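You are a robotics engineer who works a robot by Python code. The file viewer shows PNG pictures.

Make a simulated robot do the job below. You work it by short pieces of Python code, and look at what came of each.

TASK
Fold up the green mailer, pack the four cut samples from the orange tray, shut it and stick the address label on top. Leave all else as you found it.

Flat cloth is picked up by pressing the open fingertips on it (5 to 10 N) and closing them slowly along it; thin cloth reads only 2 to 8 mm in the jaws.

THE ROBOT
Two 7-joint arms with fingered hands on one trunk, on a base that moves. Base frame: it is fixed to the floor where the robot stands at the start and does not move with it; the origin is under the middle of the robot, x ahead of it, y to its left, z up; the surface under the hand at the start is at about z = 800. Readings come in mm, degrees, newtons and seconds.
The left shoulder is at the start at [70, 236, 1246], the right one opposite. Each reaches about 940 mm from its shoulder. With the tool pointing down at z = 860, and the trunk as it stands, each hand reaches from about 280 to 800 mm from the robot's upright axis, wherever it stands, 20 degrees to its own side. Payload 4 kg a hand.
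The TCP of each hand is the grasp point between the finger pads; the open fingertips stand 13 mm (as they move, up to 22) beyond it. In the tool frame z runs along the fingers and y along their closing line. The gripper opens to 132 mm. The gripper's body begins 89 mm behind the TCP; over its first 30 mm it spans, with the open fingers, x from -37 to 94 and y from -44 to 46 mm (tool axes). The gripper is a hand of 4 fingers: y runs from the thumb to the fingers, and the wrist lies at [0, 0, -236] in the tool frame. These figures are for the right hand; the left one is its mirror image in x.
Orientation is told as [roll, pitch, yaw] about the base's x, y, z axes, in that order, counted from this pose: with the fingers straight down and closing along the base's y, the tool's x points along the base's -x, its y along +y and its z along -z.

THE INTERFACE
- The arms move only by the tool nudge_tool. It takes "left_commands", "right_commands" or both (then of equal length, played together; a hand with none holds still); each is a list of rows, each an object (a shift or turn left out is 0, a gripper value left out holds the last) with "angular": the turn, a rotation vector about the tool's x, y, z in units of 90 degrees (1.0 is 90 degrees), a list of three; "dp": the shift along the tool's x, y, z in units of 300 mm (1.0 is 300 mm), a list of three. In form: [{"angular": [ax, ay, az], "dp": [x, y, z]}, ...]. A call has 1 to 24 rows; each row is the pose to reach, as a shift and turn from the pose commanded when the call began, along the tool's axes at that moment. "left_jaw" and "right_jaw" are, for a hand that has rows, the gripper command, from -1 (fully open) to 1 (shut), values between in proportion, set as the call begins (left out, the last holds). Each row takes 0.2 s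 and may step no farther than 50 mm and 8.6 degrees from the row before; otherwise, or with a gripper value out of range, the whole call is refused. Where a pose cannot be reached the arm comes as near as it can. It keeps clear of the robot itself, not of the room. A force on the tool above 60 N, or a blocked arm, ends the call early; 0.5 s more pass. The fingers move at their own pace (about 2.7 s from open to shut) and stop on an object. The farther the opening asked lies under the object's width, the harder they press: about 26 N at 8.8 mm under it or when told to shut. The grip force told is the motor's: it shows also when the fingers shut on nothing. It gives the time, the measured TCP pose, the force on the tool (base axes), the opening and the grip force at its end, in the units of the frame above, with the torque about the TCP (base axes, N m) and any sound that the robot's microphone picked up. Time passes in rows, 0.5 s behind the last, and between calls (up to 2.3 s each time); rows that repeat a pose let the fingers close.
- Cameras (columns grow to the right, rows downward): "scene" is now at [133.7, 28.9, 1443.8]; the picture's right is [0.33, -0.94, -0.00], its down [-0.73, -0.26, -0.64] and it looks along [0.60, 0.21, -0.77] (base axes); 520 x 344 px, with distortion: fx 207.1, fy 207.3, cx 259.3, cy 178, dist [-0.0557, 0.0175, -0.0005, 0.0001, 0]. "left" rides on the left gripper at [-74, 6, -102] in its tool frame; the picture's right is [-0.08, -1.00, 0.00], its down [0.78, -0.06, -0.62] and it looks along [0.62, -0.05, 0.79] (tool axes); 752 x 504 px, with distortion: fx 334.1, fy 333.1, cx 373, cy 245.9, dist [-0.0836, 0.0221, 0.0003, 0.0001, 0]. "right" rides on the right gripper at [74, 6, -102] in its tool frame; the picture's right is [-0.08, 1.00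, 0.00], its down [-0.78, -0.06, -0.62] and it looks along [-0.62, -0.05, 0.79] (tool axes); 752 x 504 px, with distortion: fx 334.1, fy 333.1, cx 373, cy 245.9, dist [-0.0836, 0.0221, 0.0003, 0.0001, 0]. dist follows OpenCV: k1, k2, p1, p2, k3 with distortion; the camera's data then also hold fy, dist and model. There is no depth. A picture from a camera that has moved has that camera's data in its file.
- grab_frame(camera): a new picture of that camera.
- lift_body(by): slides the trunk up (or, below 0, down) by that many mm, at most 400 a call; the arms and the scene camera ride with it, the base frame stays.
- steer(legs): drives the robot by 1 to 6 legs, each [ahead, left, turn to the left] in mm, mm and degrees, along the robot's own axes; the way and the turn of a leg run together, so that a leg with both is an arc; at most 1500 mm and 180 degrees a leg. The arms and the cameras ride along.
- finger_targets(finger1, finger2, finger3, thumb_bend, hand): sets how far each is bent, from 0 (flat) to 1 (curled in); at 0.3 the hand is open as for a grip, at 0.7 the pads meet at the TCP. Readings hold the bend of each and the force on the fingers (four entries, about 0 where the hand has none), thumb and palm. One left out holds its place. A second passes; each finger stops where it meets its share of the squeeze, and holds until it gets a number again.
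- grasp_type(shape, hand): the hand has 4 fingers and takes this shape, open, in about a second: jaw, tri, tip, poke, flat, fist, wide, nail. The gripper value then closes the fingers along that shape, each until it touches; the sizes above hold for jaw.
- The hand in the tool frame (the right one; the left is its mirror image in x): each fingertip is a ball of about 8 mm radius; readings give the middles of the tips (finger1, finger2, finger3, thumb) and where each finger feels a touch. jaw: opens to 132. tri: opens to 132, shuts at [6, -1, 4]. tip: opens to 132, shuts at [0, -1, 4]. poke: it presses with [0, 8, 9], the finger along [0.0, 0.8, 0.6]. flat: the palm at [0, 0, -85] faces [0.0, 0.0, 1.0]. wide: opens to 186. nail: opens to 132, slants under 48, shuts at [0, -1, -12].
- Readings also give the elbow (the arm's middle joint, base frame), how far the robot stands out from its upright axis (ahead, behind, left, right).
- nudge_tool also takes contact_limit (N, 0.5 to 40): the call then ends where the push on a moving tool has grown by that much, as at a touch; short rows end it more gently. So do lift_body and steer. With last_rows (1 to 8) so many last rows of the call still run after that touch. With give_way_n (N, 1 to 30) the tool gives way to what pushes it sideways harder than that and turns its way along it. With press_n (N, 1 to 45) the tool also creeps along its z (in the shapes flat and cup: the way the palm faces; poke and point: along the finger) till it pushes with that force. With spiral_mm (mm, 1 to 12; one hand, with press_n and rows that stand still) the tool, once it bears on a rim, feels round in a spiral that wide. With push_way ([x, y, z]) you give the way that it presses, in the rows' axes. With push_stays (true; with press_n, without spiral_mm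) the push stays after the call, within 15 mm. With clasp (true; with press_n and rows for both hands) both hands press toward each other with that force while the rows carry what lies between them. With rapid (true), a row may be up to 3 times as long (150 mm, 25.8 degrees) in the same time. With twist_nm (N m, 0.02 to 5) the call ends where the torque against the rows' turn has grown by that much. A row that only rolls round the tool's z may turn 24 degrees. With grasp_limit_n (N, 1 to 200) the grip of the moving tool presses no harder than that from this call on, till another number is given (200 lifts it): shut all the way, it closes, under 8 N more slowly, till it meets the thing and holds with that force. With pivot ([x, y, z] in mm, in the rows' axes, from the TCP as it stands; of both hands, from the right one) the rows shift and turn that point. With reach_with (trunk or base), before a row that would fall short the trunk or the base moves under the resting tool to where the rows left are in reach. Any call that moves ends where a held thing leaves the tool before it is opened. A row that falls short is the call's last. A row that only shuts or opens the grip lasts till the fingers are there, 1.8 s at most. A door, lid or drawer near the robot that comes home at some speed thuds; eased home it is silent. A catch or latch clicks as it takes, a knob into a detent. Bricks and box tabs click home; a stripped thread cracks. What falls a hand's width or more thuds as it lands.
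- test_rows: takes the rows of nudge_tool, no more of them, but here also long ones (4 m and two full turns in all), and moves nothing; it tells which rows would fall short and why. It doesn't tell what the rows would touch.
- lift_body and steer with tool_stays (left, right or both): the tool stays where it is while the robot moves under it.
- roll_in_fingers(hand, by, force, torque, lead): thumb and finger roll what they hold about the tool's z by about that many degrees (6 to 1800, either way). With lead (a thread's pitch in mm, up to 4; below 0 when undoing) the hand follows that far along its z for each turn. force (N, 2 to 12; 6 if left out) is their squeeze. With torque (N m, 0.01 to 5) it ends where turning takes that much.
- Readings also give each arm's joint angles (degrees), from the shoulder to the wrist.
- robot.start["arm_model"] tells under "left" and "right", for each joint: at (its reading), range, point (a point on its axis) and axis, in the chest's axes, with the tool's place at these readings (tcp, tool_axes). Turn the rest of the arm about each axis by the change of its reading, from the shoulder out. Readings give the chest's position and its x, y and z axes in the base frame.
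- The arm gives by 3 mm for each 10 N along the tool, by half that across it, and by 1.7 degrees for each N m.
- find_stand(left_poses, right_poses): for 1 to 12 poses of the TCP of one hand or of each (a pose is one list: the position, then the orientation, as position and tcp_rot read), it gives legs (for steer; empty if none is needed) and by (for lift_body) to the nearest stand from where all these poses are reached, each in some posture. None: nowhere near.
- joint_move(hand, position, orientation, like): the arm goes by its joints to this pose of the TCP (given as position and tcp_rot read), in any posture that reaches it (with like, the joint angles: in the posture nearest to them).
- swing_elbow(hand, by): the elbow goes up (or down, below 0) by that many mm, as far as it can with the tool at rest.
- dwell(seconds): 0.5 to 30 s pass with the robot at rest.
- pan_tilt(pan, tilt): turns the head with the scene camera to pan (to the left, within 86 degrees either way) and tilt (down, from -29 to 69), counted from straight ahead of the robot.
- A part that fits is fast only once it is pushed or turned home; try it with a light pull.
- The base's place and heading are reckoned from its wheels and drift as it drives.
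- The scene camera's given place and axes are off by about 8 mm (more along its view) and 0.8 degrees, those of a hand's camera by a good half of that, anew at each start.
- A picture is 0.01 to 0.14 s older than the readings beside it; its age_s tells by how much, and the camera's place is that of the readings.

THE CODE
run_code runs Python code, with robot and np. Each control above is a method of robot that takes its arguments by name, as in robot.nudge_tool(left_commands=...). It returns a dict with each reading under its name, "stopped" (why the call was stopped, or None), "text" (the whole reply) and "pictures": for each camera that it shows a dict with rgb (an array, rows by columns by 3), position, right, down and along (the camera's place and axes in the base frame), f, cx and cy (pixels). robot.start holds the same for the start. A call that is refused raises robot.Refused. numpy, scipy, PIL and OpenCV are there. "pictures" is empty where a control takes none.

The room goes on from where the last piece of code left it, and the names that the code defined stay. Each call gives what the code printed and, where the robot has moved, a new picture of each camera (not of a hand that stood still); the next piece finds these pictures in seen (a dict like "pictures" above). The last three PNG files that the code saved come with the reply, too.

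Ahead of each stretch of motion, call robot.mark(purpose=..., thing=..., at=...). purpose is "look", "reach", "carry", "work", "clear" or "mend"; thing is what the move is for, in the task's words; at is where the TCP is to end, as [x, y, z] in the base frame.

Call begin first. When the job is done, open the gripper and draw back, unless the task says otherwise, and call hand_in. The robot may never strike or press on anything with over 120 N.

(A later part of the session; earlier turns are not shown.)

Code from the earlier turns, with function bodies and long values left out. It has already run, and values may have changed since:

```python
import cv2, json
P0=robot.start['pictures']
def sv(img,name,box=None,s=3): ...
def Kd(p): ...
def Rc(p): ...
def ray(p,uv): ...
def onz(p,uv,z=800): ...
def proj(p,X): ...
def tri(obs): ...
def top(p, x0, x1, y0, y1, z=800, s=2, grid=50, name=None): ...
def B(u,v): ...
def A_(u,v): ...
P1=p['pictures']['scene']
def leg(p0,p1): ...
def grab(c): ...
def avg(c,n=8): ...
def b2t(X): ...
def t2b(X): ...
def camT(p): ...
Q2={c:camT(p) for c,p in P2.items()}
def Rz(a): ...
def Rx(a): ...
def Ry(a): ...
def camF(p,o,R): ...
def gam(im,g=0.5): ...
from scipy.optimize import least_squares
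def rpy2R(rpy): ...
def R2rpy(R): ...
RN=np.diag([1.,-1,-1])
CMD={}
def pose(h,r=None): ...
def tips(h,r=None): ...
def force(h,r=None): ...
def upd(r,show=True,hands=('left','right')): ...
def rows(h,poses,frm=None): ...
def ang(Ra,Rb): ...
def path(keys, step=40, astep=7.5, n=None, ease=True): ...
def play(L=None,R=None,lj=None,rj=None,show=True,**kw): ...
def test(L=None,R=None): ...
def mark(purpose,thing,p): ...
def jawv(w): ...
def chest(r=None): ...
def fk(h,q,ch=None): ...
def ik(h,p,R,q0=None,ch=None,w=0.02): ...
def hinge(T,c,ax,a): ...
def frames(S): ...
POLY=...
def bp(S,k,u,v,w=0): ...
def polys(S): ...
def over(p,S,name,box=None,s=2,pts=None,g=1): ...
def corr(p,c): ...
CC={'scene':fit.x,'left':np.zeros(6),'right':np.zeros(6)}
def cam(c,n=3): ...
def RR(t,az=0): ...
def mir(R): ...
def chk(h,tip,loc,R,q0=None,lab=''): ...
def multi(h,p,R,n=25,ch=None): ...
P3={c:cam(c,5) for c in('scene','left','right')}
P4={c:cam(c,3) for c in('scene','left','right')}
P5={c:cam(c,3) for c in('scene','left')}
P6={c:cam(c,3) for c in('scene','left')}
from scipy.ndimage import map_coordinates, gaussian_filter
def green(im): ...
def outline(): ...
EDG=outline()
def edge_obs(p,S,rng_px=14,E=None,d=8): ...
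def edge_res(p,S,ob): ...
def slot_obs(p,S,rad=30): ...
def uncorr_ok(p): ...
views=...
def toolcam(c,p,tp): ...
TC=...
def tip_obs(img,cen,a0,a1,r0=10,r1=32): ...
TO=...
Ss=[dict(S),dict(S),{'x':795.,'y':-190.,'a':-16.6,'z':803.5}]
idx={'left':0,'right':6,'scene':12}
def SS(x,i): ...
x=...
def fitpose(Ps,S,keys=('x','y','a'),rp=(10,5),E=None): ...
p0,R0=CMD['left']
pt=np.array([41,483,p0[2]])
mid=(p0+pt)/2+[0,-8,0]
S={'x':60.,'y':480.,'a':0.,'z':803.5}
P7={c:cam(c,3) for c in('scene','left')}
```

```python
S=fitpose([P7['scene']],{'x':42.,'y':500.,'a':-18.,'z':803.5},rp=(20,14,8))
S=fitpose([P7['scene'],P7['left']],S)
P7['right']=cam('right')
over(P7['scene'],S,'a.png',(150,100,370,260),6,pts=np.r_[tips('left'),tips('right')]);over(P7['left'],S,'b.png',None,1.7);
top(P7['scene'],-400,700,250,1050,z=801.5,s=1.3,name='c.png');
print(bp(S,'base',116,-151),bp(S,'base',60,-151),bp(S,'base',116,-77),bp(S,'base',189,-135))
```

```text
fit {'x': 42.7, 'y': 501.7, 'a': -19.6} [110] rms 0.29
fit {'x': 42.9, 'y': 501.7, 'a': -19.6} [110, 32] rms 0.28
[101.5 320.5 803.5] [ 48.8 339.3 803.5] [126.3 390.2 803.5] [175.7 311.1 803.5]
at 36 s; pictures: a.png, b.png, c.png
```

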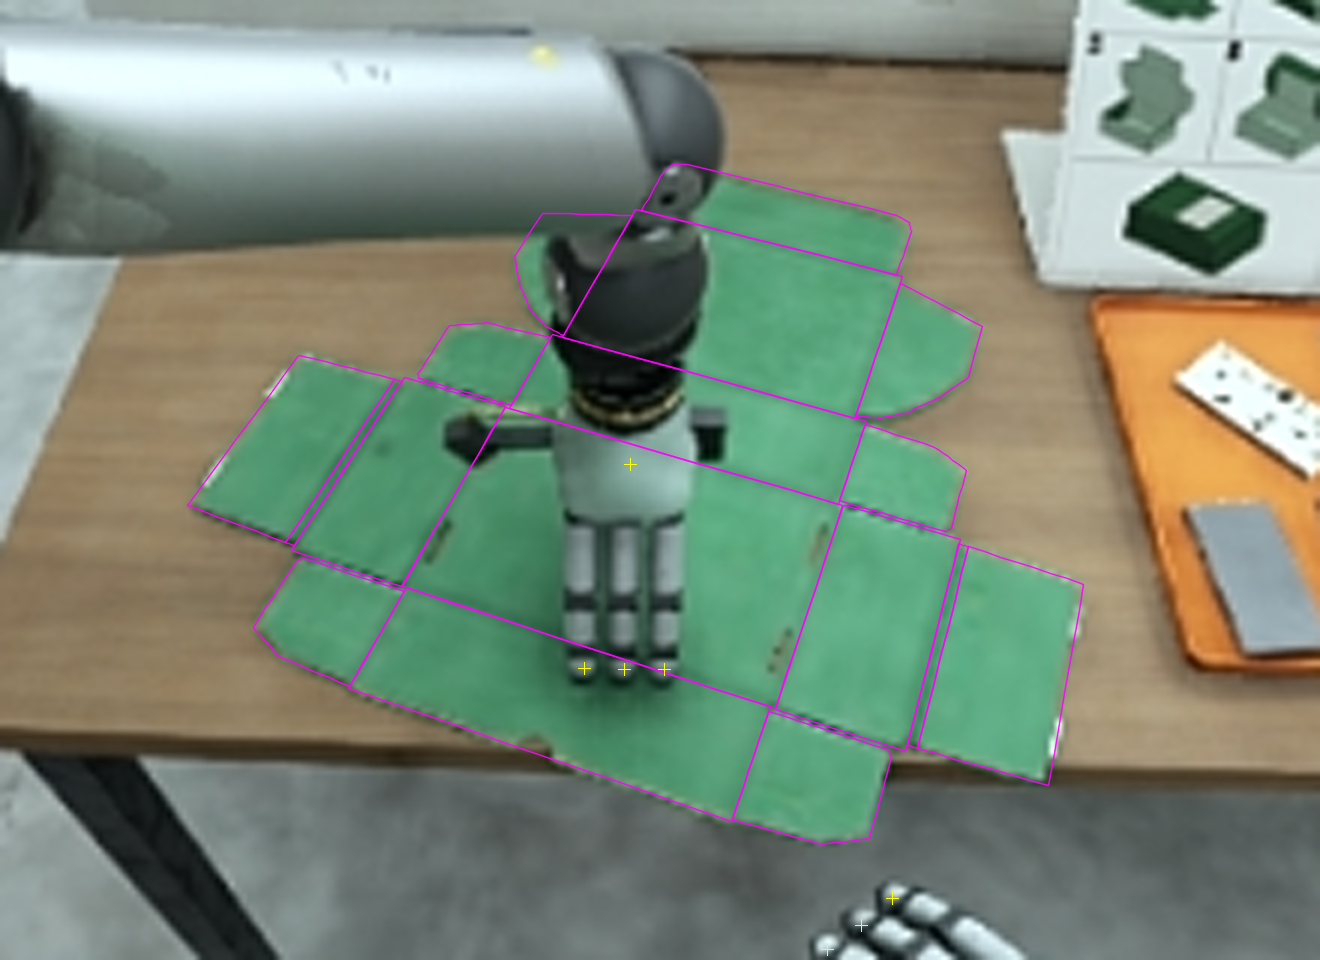

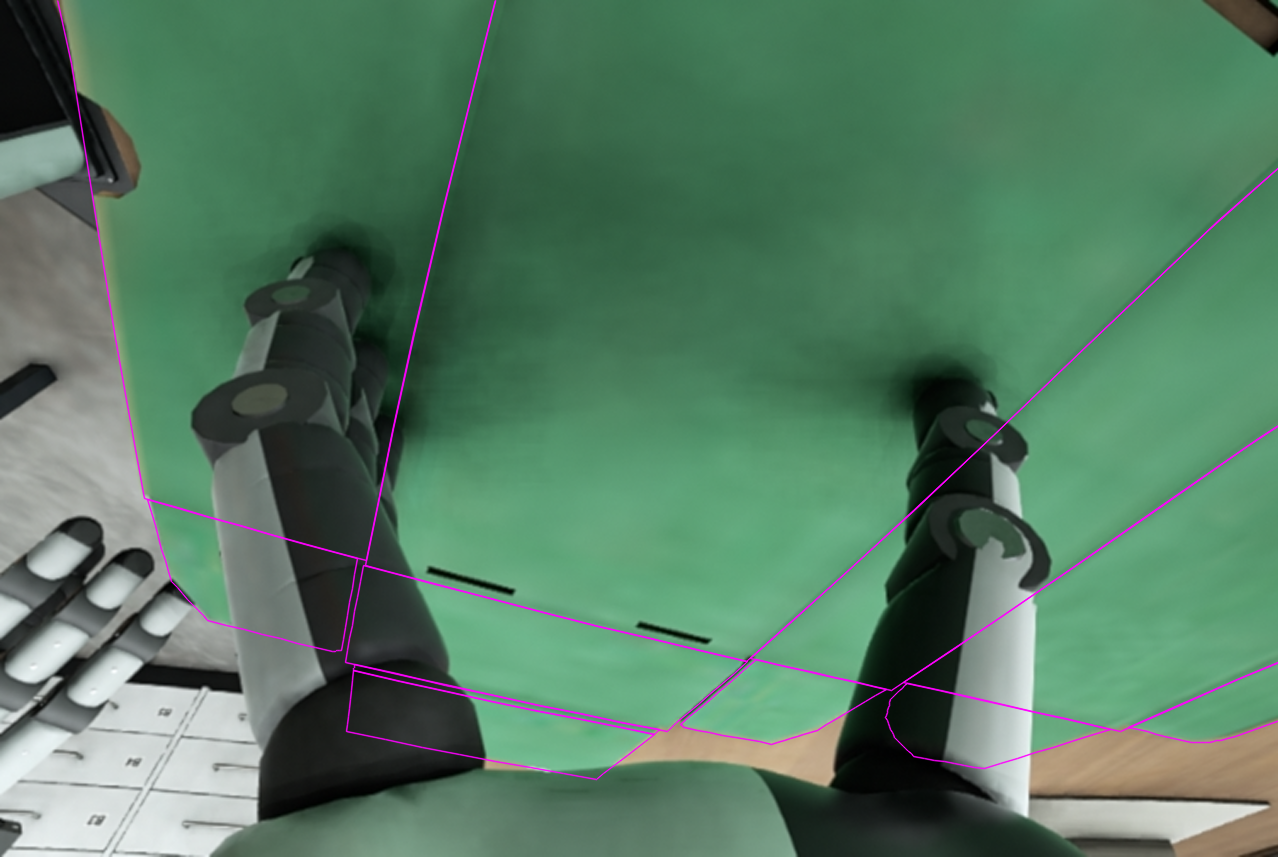

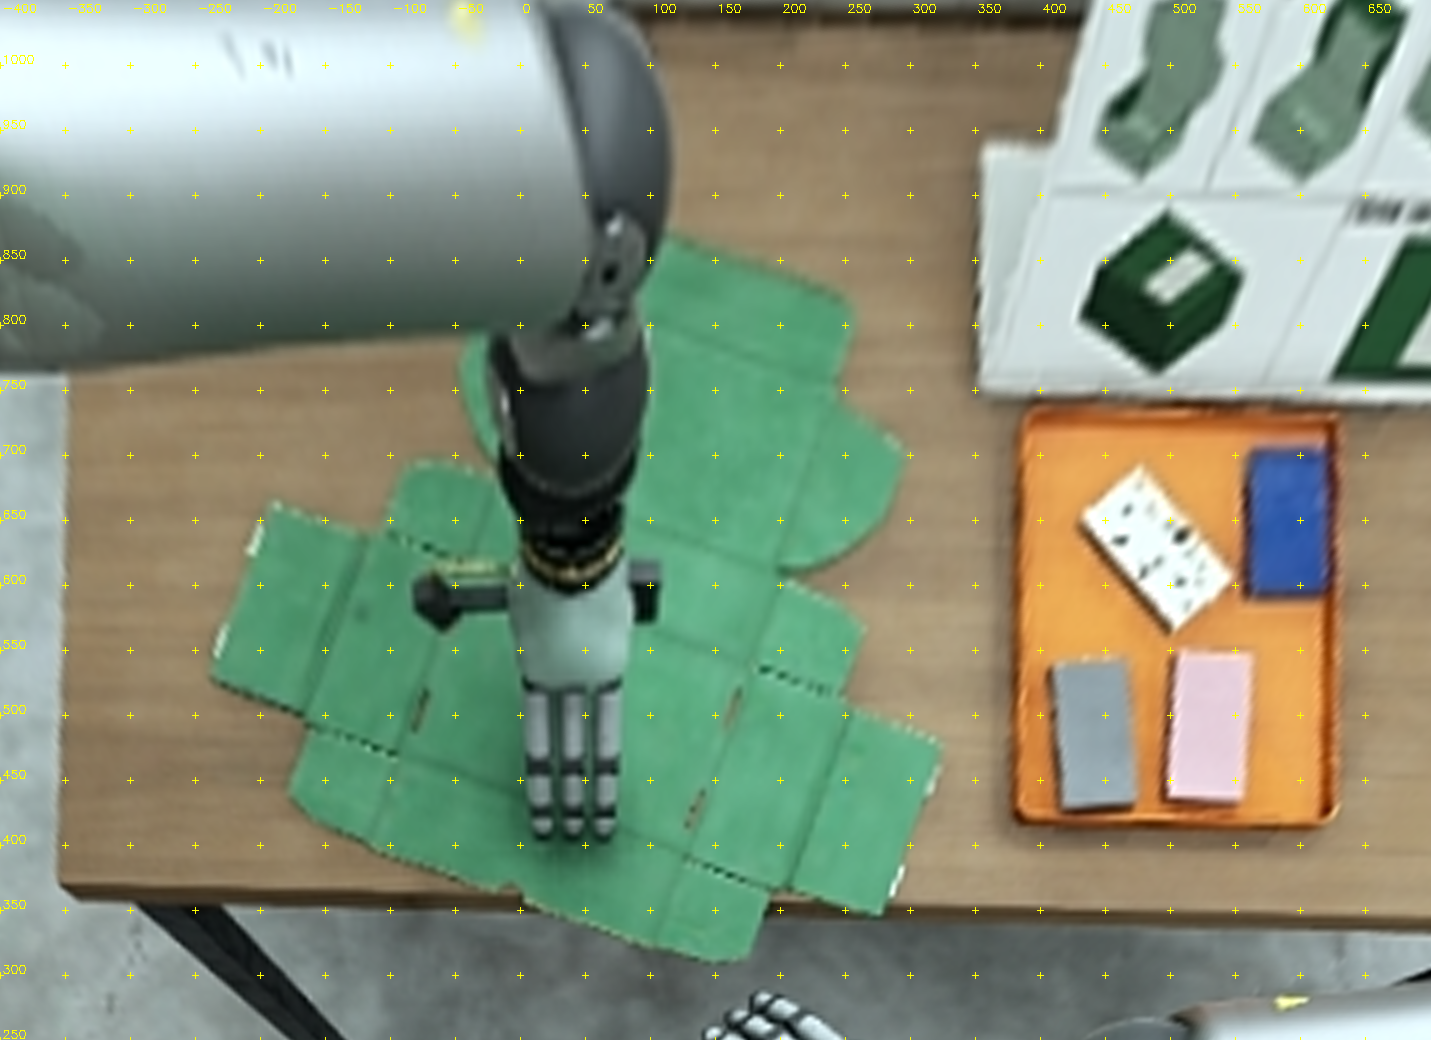

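```python
for c in('left','right'): TC[c+'c']=corr(TC[c],CC[c])
def onx(p,uv,x):
    v=ray(p,uv);o=p['position'];return o+v*((x-o[0])/v[:,0])[:,None]
for xx in(-32,-34):
    print('open f',onx(TC['leftc'],[(171,173),(153,235)],xx),'50 f',onx(TC['leftc'],[(250,170),(178,229)],xx))
for xx in(-9,-11):
    print('open t',onx(TC['leftc'],[(581,255),(588,316)],xx),'50 t',onx(TC['leftc'],[(503,249),(581,314)],xx))
sv(gam(P7['left']['rgb'],0.7),'a.png',(0,290,140,470),7)
```

```text
open f [[-32.   68.1 -18.9]
 [-32.   57.4 -49.3]] 50 f [[-32.   45.3 -13.8]
 [-32.   52.8 -46.4]]
open f [[-34.   65.7 -22.6]
 [-34.   55.4 -51.8]] 50 f [[-34.   43.8 -17.7]
 [-34.   51.  -49. ]]
open t [[ -9.  -72.8 -15.9]
 [ -9.  -60.2 -45.7]] 50 t [[ -9.  -42.4 -15.6]
 [ -9.  -58.2 -45.1]]
open t [[-11.  -70.5 -18.5]
 [-11.  -58.3 -47.5]] 50 t [[-11.  -41.  -18.2]
 [-11.  -56.3 -46.8]]
at 36 s; pictures: a.png
```

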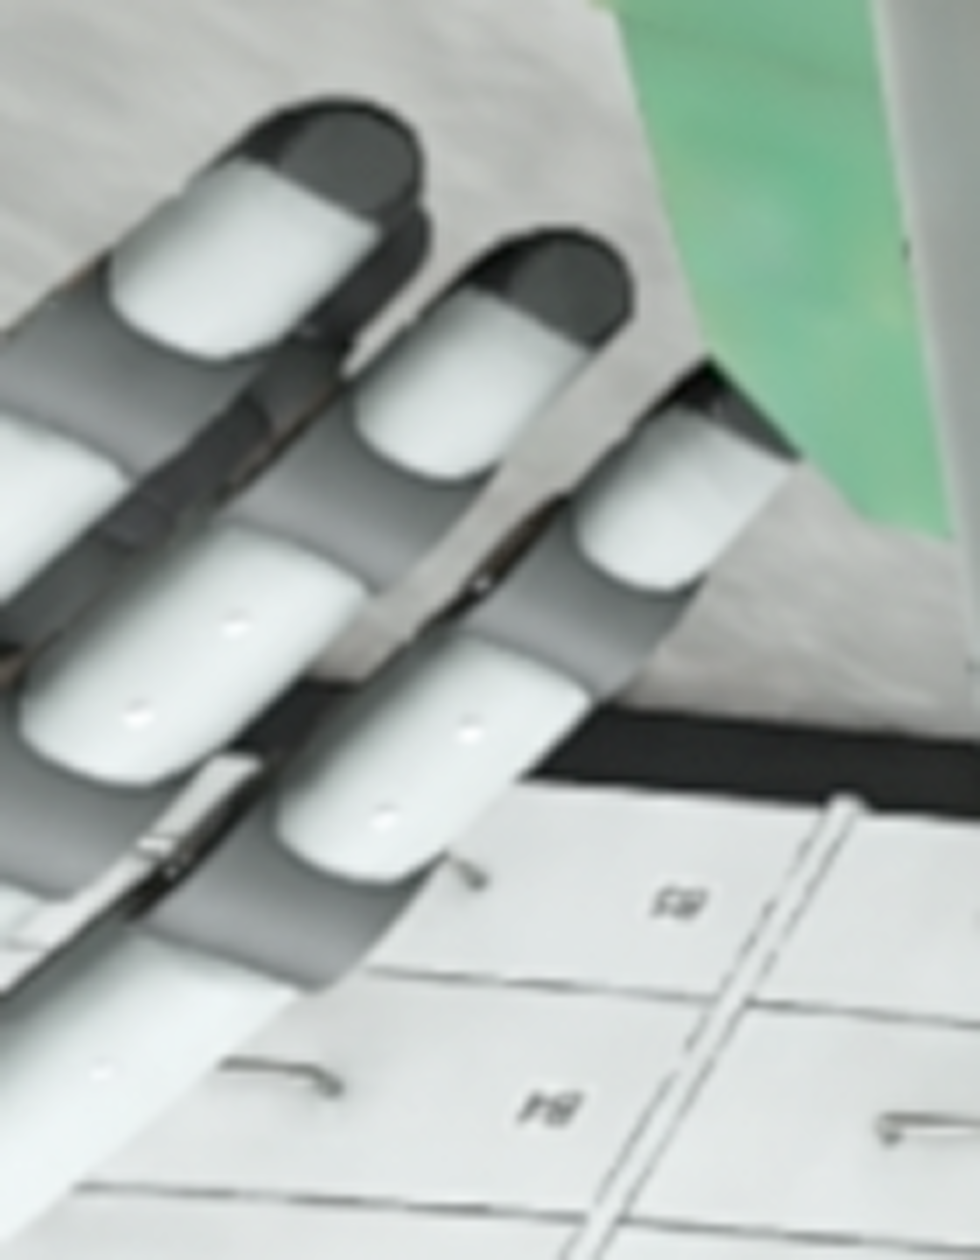

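```python
F3=np.array([-23,74,5.])
def B_(u,v,w=0,S_=None): return bp(S_ or S,'base',u,v,w)
def at(tip,loc,R): return (np.array(tip,float)-R@np.array(loc,float),R)
Rh=Rz(S['a'])@RN
CMD['left']=(CMD['left'][0]+[0,0,-2.5],CMD['left'][1])
p0,R0=CMD['left']
ph=B_(-25,18,24)
pl=path([(p0,R0),(p0+[-1,5,14],Rz(-3)@RN),(ph,Rh)],n=9)
Rf=RR(35,-75)
pr=path([CMD['right'],at([110,288,772],F3,RR(33,-72)),at(B_(88,-140,-30),F3,Rf)],n=9)
arc=[(-140,-30),(-135,-2),(-127,19),(-114,37),(-97,49),(-82,53),(-69.6,52.5)]
fold=[at(B_(88,v,w),F3,Rf) for v,w in arc]
test(R=pr+fold)
for a in (pr[-1],fold[-1]): print(ik('right',*a)[0])
```

```text
every row is in reach
right fingertips at the last pose, as now bent (base frame): [[869.0, -329.0, 857.0], [890.0, -320.0, 857.0], [912.0, -312.0, 857.0], [937.0, -433.0, 772.0]]
[  51.4   30.7 -113.3  121.6   -8.9  -79.   106.7]
[  69.5   25.1 -103.7  125.5  -77.5  -62.9  172. ]
at 36 s; pictures: scene
```

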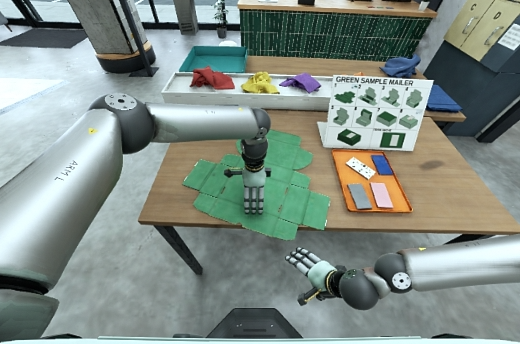

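```python
mark("reach","green mailer's front wall",pr[-1][0])
play(L=pl,R=pr,lj=jawv(46))
CMD['left']=pose('left')
pd=ph.copy();pd[2]=820
mark("work","green mailer's base (hold it down)",pd)
play(L=path([CMD['left'],(pd,Rh)],n=2,ease=False)+[(pd,Rh)]*4,press_n=12,push_stays=True)
print(tips('left'),tips('right'))
def look(cs=('scene','left','right'),n=2): return {c:cam(c,n) for c in cs}
P=look();S=fitpose([P['scene'],P['left']],S)
```

```text
t 39.2 stopped: None
   left joints allow a turn about the tool's z of [140.0, -230.0]
   right joints allow a turn about the tool's z of [200.0, -360.0]
  left [ 22.  526.  824.9] z [  -0.   -0. -100.] y [-32. -95.   0.] F [ 0.3 -0.3 -0.6] M [ 1. -0.  1.] w 46.6 g 0.0 ff [0.1, 0.0, 0.1, 0.1, 0.0, 0.1] q [  92.    1. -118.   61.  -66.   15.  -46.]
  right [ 71.2 271.5 734.7] z [-15.  56. -82.] y [-21.  79.  58.] F [ 0.8  0.6 -0.6] M [-2.  0.  3.] w 131.8 g 0.0 ff [0.1, 0.0, 0.0, 0.1, 0.1, 0.0] q [  50.   30. -121.  122.   31.  -80.   73.]
t 40.9 stopped: None
   left_mean force [-1.34, -2.17, 12.74]
   left_still pressing with 12
   left_touch [[-23.3, 32.3, 13.7], [0.1, 31.2, 14.2], [23.4, 30.8, 14.6], [1.9, -37.0, 14.4]]
   right_mean force [0.16, 0.18, -0.04]
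   left joints allow a turn about the tool's z of [140.0, -230.0]
  left [ 26.9 528.  817.4] z [  -0.   -0. -100.] y [-34. -94.   0.] F [-1.9 -2.4 11.4] M [-25.  23.   3.] w 47.1 g 0.1 ff [6.8, 2.6, 0.7, 0.1, 1.2, 0.0] q [  91.   -0. -119.   58.  -65.   16.  -48.]
  right [ 71.6 271.3 734.2] z [-15.  56. -82.] y [-21.  79.  58.] F [ 0.1  0.4 -0.4] M [-2.  1. -5.] w 131.8 g 0.0 ff [0.0, 0.0, 0.1, 0.1, 0.0, 0.1] q [  49.   30. -121.  122.   31.  -79.   73.]
[[ -5.4 506.3 812.6]
 [ 15.7 498.6 812.4]
 [ 38.1 491.4 812.8]
 [ 39.  560.1 813.8]] [[ 33.  326.2 773.2]
 [ 55.1 331.8 772.6]
 [ 76.9 338.7 773.7]
 [ 87.1 214.2 687.1]]
fit {'x': 44.9, 'y': 501.6, 'a': -19.5} [108, 23] rms 0.60
at 41 s; pictures: scene, right, left
```

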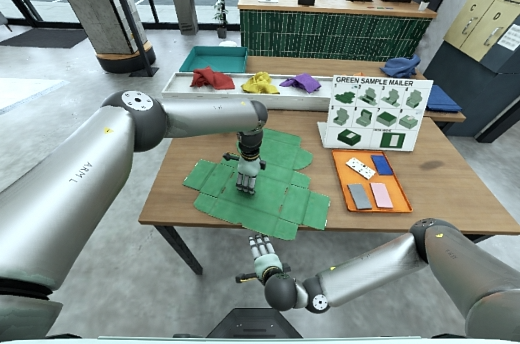

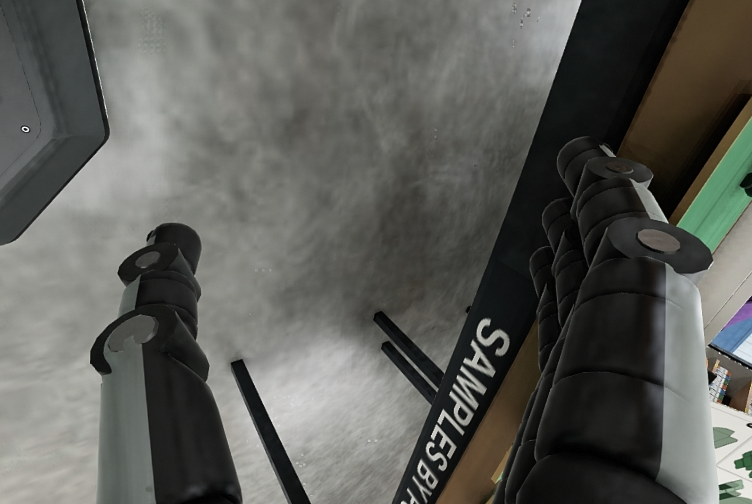

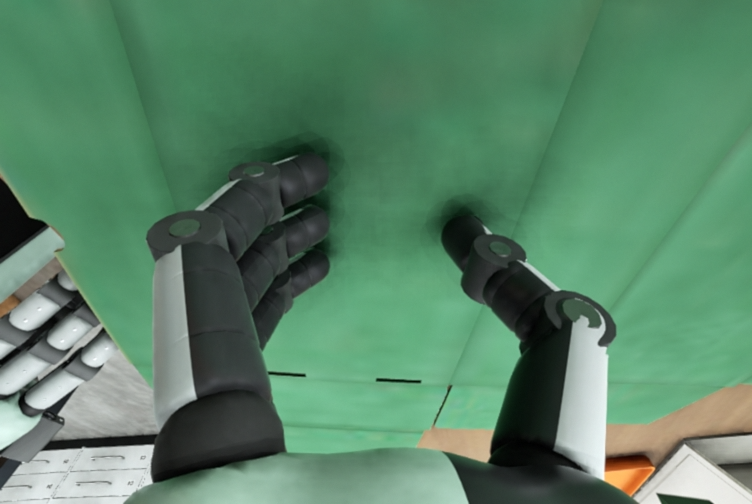

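```python
arc=[(-136,-2),(-128,19),(-115,37),(-99,49),(-88,52)]
fold=[at(B_(86,v,w),F3,Rf) for v,w in arc]
mark("work","green mailer's front wall",fold[-1][0])
play(R=path([CMD['right']]+fold,n=12))
P=look();S['F']=90
over(P['scene'],S,'a.png',(150,100,370,260),6,pts=np.r_[tips('left'),tips('right')]);over(P['left'],S,'b.png',None,1.7);
```

```text
t 43.8 stopped: None
   left_still pressing with 12
   left_touch [[-24.4, 32.0, 13.8], [-1.0, 30.0, 13.3], [22.9, 30.8, 14.3], None]
   right_touch [None, None, [-27.8, 81.6, 10.4], None]
   right joints allow a turn about the tool's z of [160.0, -280.0]
  left [ 30.  529.9 816.7] z [   0.   -0. -100.] y [-34. -94.   0.] F [ 1.   3.8 13.9] M [-33.  11.  -2.] w 47.0 g 0.0 ff [3.6, 7.4, 2.4, 0.0, 0.1, 0.0] q [  90.   -0. -119.   57.  -65.   16.  -49.]
  right [ 87.7 319.5 818.3] z [-16.  55. -82.] y [-22.  79.  57.] F [-1.  -2.8 -2.3] M [-5. -2.  0.] w 131.7 g 0.0 ff [0.0, 0.0, 4.4, 0.0, 0.1, 0.1] q [ 25.  37. -82. 131.  28. -84.  42.]
at 44 s; pictures: scene, right, a.png, b.png
```

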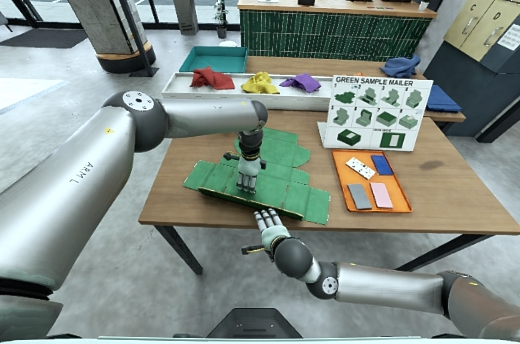

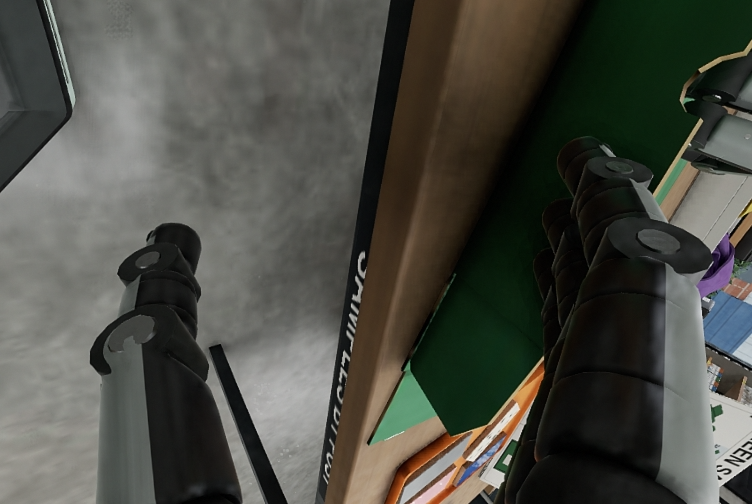

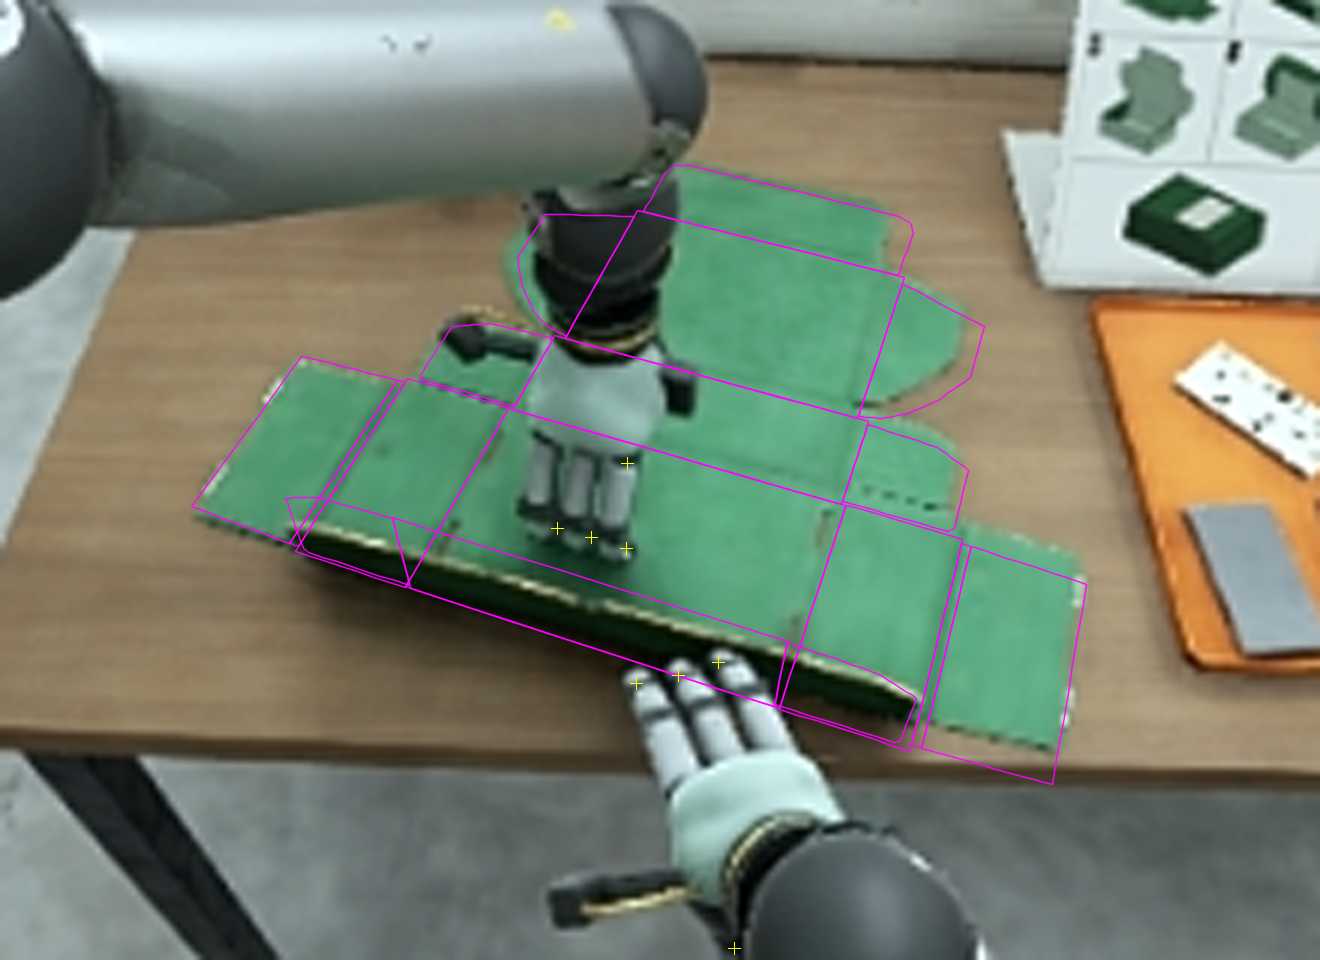

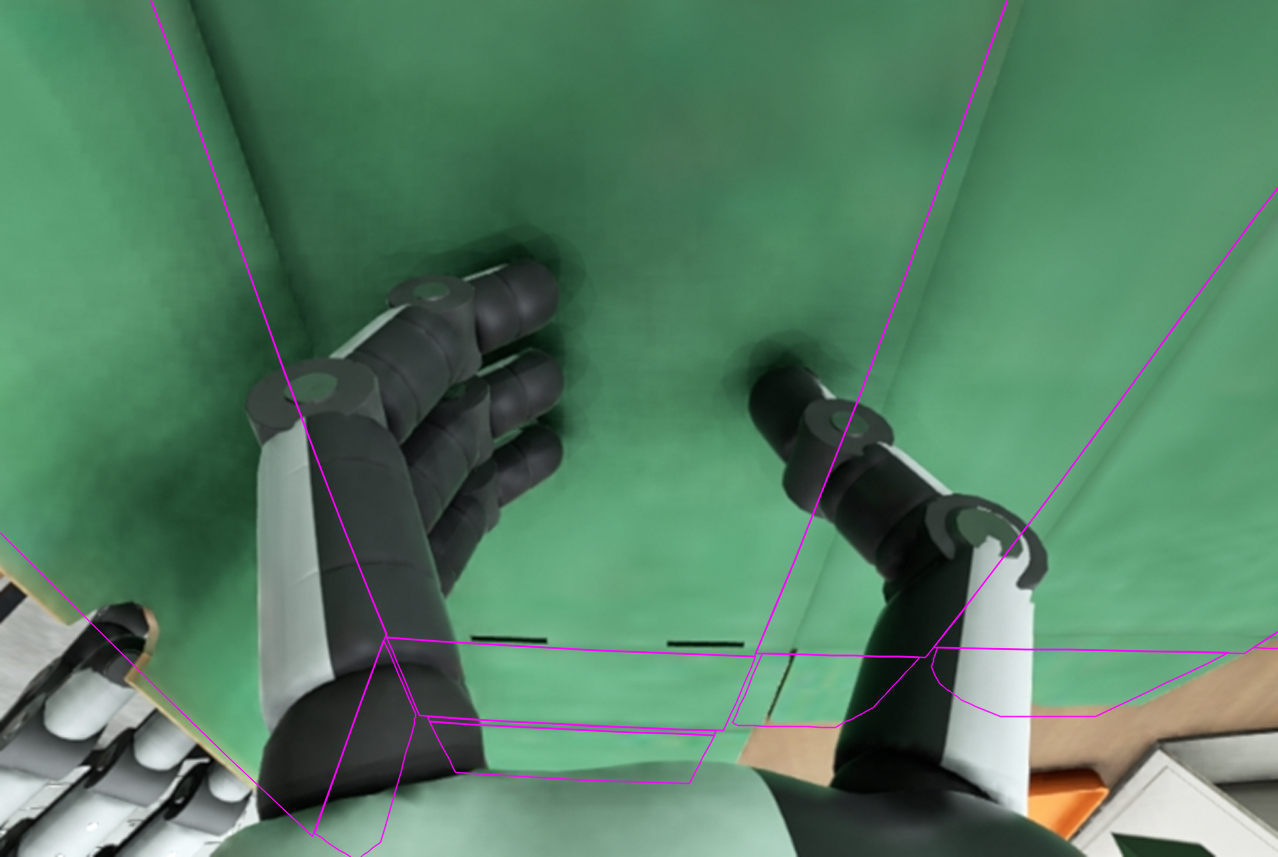

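```python
EFLAT=[e for e in EDG if e[0] not in('F','eFR','eFL')]
S=fitpose([P['scene']],S,rp=(16,10),E=EFLAT);S=fitpose([P['scene'],P['left'],P['right']],S,rp=(8,5),E=EFLAT)
def fitang(S,obs,keys):
    # obs: (picture, panel, (u,v), pixel)
    def f(x):
        s=dict(S);s.update(zip(keys,x));return np.ravel([proj(p,[bp(s,k,*m)])[0]-uv for p,k,m,uv in obs])
    z=least_squares(f,[S.get(k,0.) for k in keys]);s=dict(S);s.update(zip(keys,[round(float(v),1) for v in z.x]));print({k:s[k] for k in keys},z.fun);return s
S=fitang(S,[(P['left'],'F',(-10,-151),(80/1.7,620/1.7)),(P['left'],'F',(10,-151),(133/1.7,672/1.7))],['F'])
def inbox(X,S_=None): return (np.array(X)-frames(S_ or S)['base'][:3,3])@frames(S_ or S)['base'][:3,:3]
print(inbox(tips('left')),inbox(tips('right')))
over(P['right'],S,'a.png',None,1.7,g=0.6);over(P['left'],S,'b.png',None,1.7);
```

```text
fit {'x': 46.5, 'y': 509.2, 'a': -16.6} [90] rms 0.27
fit {'x': 47.6, 'y': 510.3, 'a': -16.8} [91, 19, 15] rms 0.60
{'F': 76.7} [-3.2  4.7  0.1  4.6]
[[-47.  -16.5   8.3]
 [-24.5 -16.6   8.5]
 [ -1.2 -18.2   8.5]
 [-20.6  44.9  10.5]] [[  40.6 -129.6   53.5]
 [  60.1 -117.8   52.8]
 [  78.7 -104.8   54.8]
 [ 125.1 -221.4  -31.9]]
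at 44 s; pictures: a.png, b.png
```

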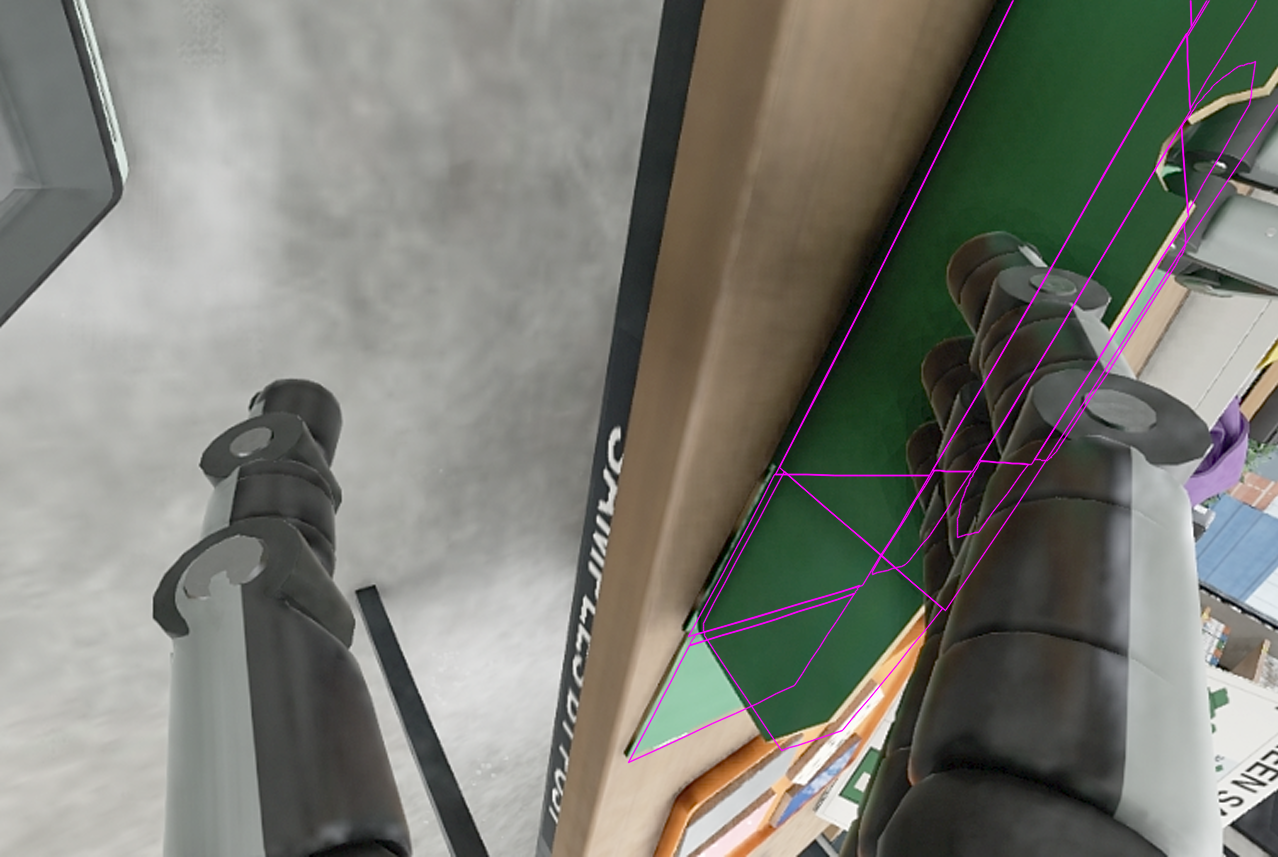

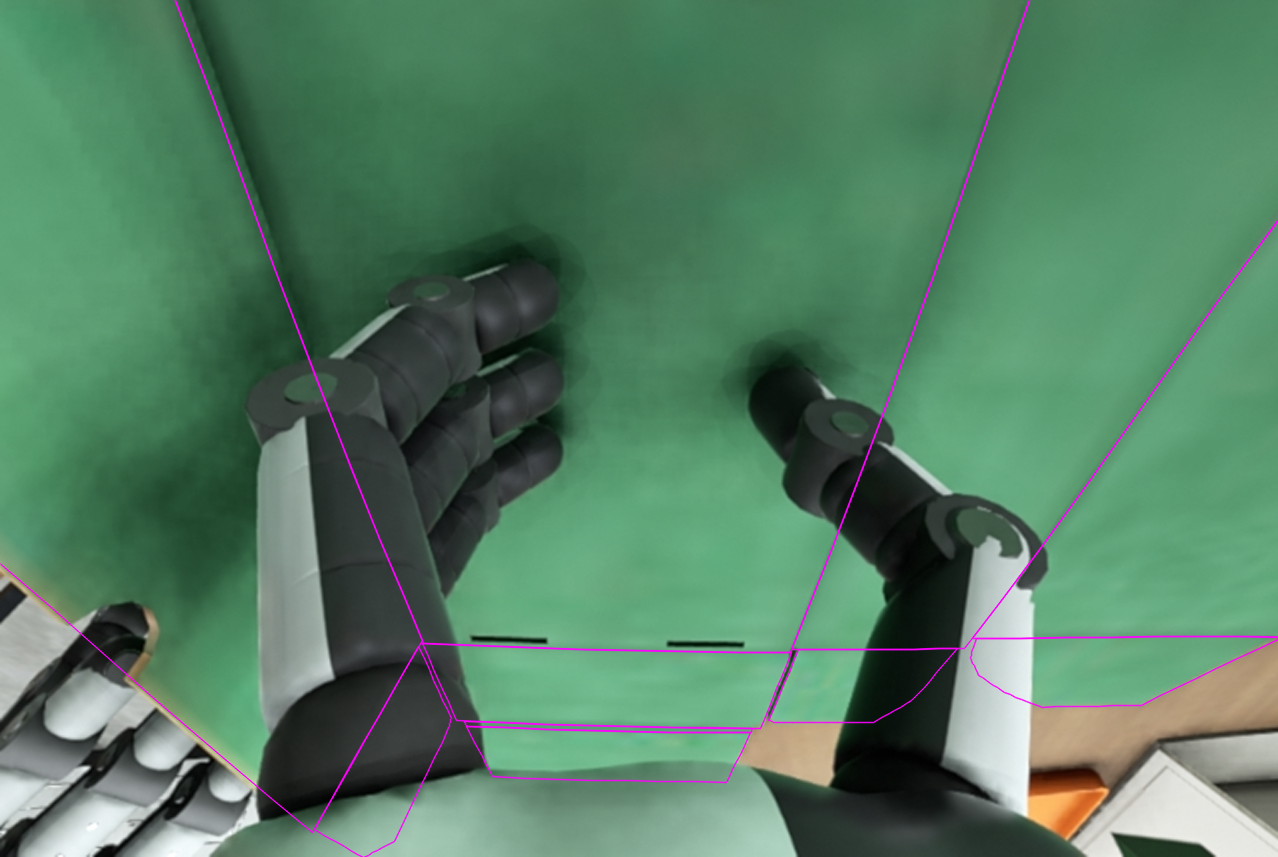

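```python
def still(h,n=3,**kw):
    r=robot.nudge_tool(**{h+'_commands':[{'dp':[0,0,0]}]*n},**kw);upd(r);return r
mark("work","green mailer's base (hold it down)",pose('left')[0])
still('left',3,press_n=28,push_stays=True)
fold=[at(B_(72,v,w),F3,Rf) for v,w in[(-88,60),(-67,60)]]
mark("work","green mailer's front wall",fold[-1][0])
play(R=path([CMD['right']]+fold,n=6))
P=look();S=fitpose([P['scene']],S,rp=(16,10),E=EFLAT);S['F']=112
print(inbox(tips('left')),inbox(tips('right')))
over(P['right'],S,'a.png',None,1.7,g=0.6);over(P['left'],S,'b.png',None,1.7);
```

```text
t 44.9 stopped: None
   left_mean force [0.63, 3.83, 24.07]
   left_still pressing with 28
   left_touch [[-23.3, 31.7, 14.3], [-0.5, 30.2, 14.0], [22.6, 30.9, 14.2], [-0.8, -36.2, 13.9]]
   right_mean force [-0.35, -3.55, -2.09]
   right_touch [None, None, [-27.8, 82.7, 9.5], None]
   left joints allow a turn about the tool's z of [140.0, -240.0]
  left [ 30.2 530.1 816.5] z [  -0.   -1. -100.] y [-34. -94.   1.] F [ 0.5  2.3 28. ] M [-42.  16.   2.] w 46.4 g 0.0 ff [7.9, 6.6, 8.0, 0.0, 5.7, 0.1] q [  90.   -1. -120.   56.  -65.   17.  -49.]
  right [ 87.9 319.4 818.3] z [-16.  56. -82.] y [-22.  79.  58.] F [-1.1 -3.  -1.7] M [-3. -4.  4.] w 132.3 g 0.1 ff [0.0, 0.1, 3.3, 0.0, 0.0, 0.1] q [ 25.  37. -82. 130.  28. -83.  42.]
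t 46.6 stopped: None
   left_still pressing with 28
   left_touch [[-22.7, 30.8, 14.2], [-0.1, 31.7, 14.2], [23.6, 30.8, 14.4], [0.5, -36.9, 13.5]]
   right_touch [None, None, [-28.4, 84.5, 9.8], None]
   right joints allow a turn about the tool's z of [190.0, -280.0]
  left [ 30.  529.6 816.6] z [  -0.   -0. -100.] y [-34. -94.   0.] F [ 0.9  1.2 28. ] M [-50.  25.  -1.] w 46.1 g 0.0 ff [10.5, 7.0, 6.3, 0.0, 4.2, 0.1] q [  90.   -1. -119.   56.  -65.   16.  -49.]
  right [ 88.3 354.9 826.6] z [-16.  56. -82.] y [-22.  79.  58.] F [-0.1 -4.1 -0.2] M [11. -4.  2.] w 132.3 g 0.0 ff [0.0, 0.0, 3.2, 0.0, 0.0, 0.1] q [ 13.  30. -63. 127.  28. -83.  26.]
fit {'x': 46.5, 'y': 509.1, 'a': -16.6} [91] rms 0.29
[[-45.5 -15.2   8.3]
 [-23.5 -14.9   8.8]
 [ -0.4 -17.    8.5]
 [-19.7  46.1  10.3]] [[  31.4  -94.5   62.2]
 [  51.   -82.8   61.6]
 [  69.9  -68.8   64.4]
 [ 116.  -186.6  -24.9]]
at 47 s; pictures: scene, right, a.png, b.png
```

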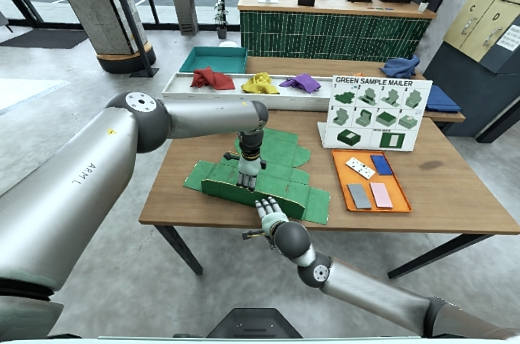

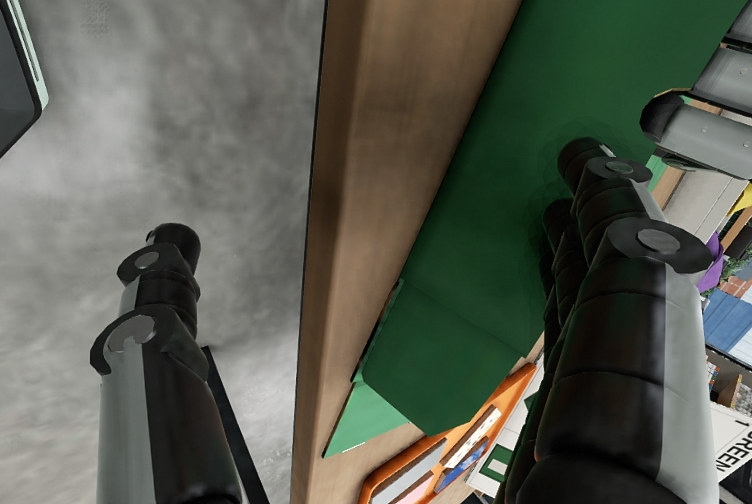

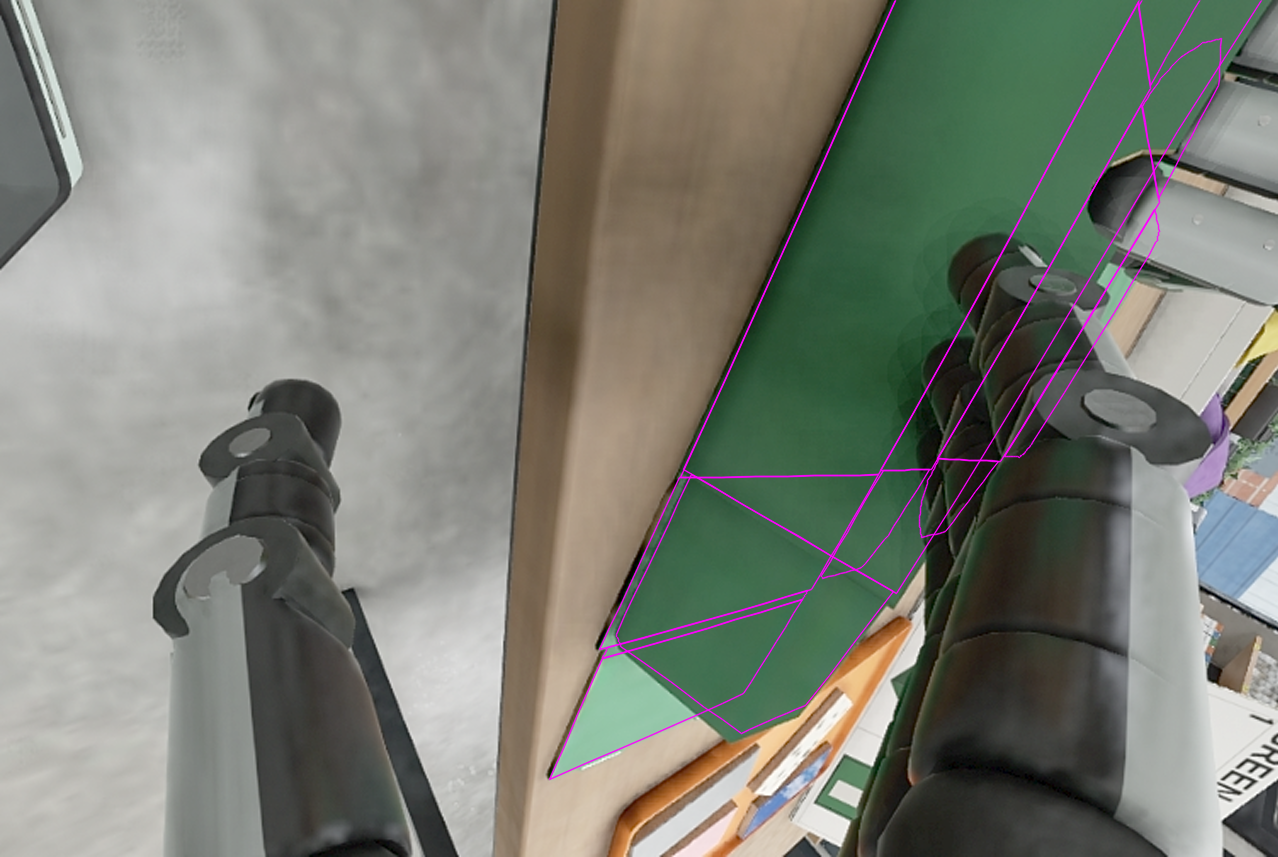

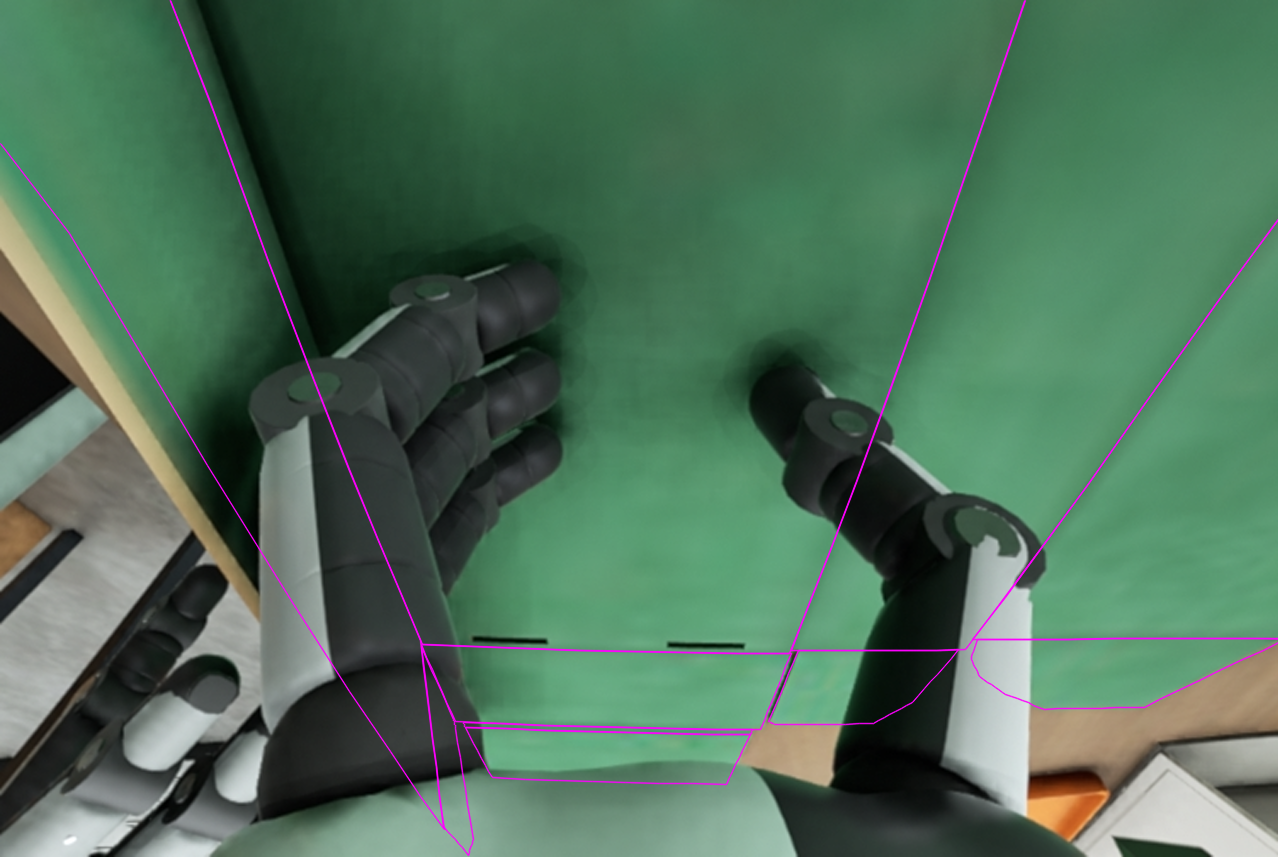

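```python
k=[at(B_(u,v,w),F3,Rf) for u,v,w in[(78,-100,60),(120,-135,52)]]
mark("reach","green mailer's front right ear",k[-1][0])
play(R=path([CMD['right']]+k,n=5))
P=look();S['F']=80
over(P['right'],S,'a.png',None,1.7,g=0.6);over(P['left'],S,'b.png',None,1.7);
```

```text
t 48.7 stopped: None
   left_still pressing with 28
   left_touch [[-23.1, 31.2, 14.2], [-0.4, 30.8, 13.6], [22.9, 30.7, 14.0], [-0.1, -36.3, 14.5]]
   right joints allow a turn about the tool's z of [130.0, -280.0]
  left [ 30.  529.8 816.8] z [  -0.   -0. -100.] y [-34. -94.   0.] F [ 1.1  1.6 28.1] M [-40.  25.   5.] w 45.8 g 0.0 ff [9.3, 6.4, 6.1, 0.0, 6.3, 0.0] q [  90.   -1. -119.   56.  -65.   16.  -49.]
  right [116.7 277.7 814.6] z [-15.  56. -82.] y [-22.  79.  58.] F [-0.7  0.2  0.1] M [ 1. -2. -3.] w 132.3 g 0.1 ff [0.1, 0.0, 0.1, 0.0, 0.0, 0.1] q [  44.   44. -106.  137.   22.  -83.   67.]
at 49 s; pictures: scene, right, a.png, b.png
```

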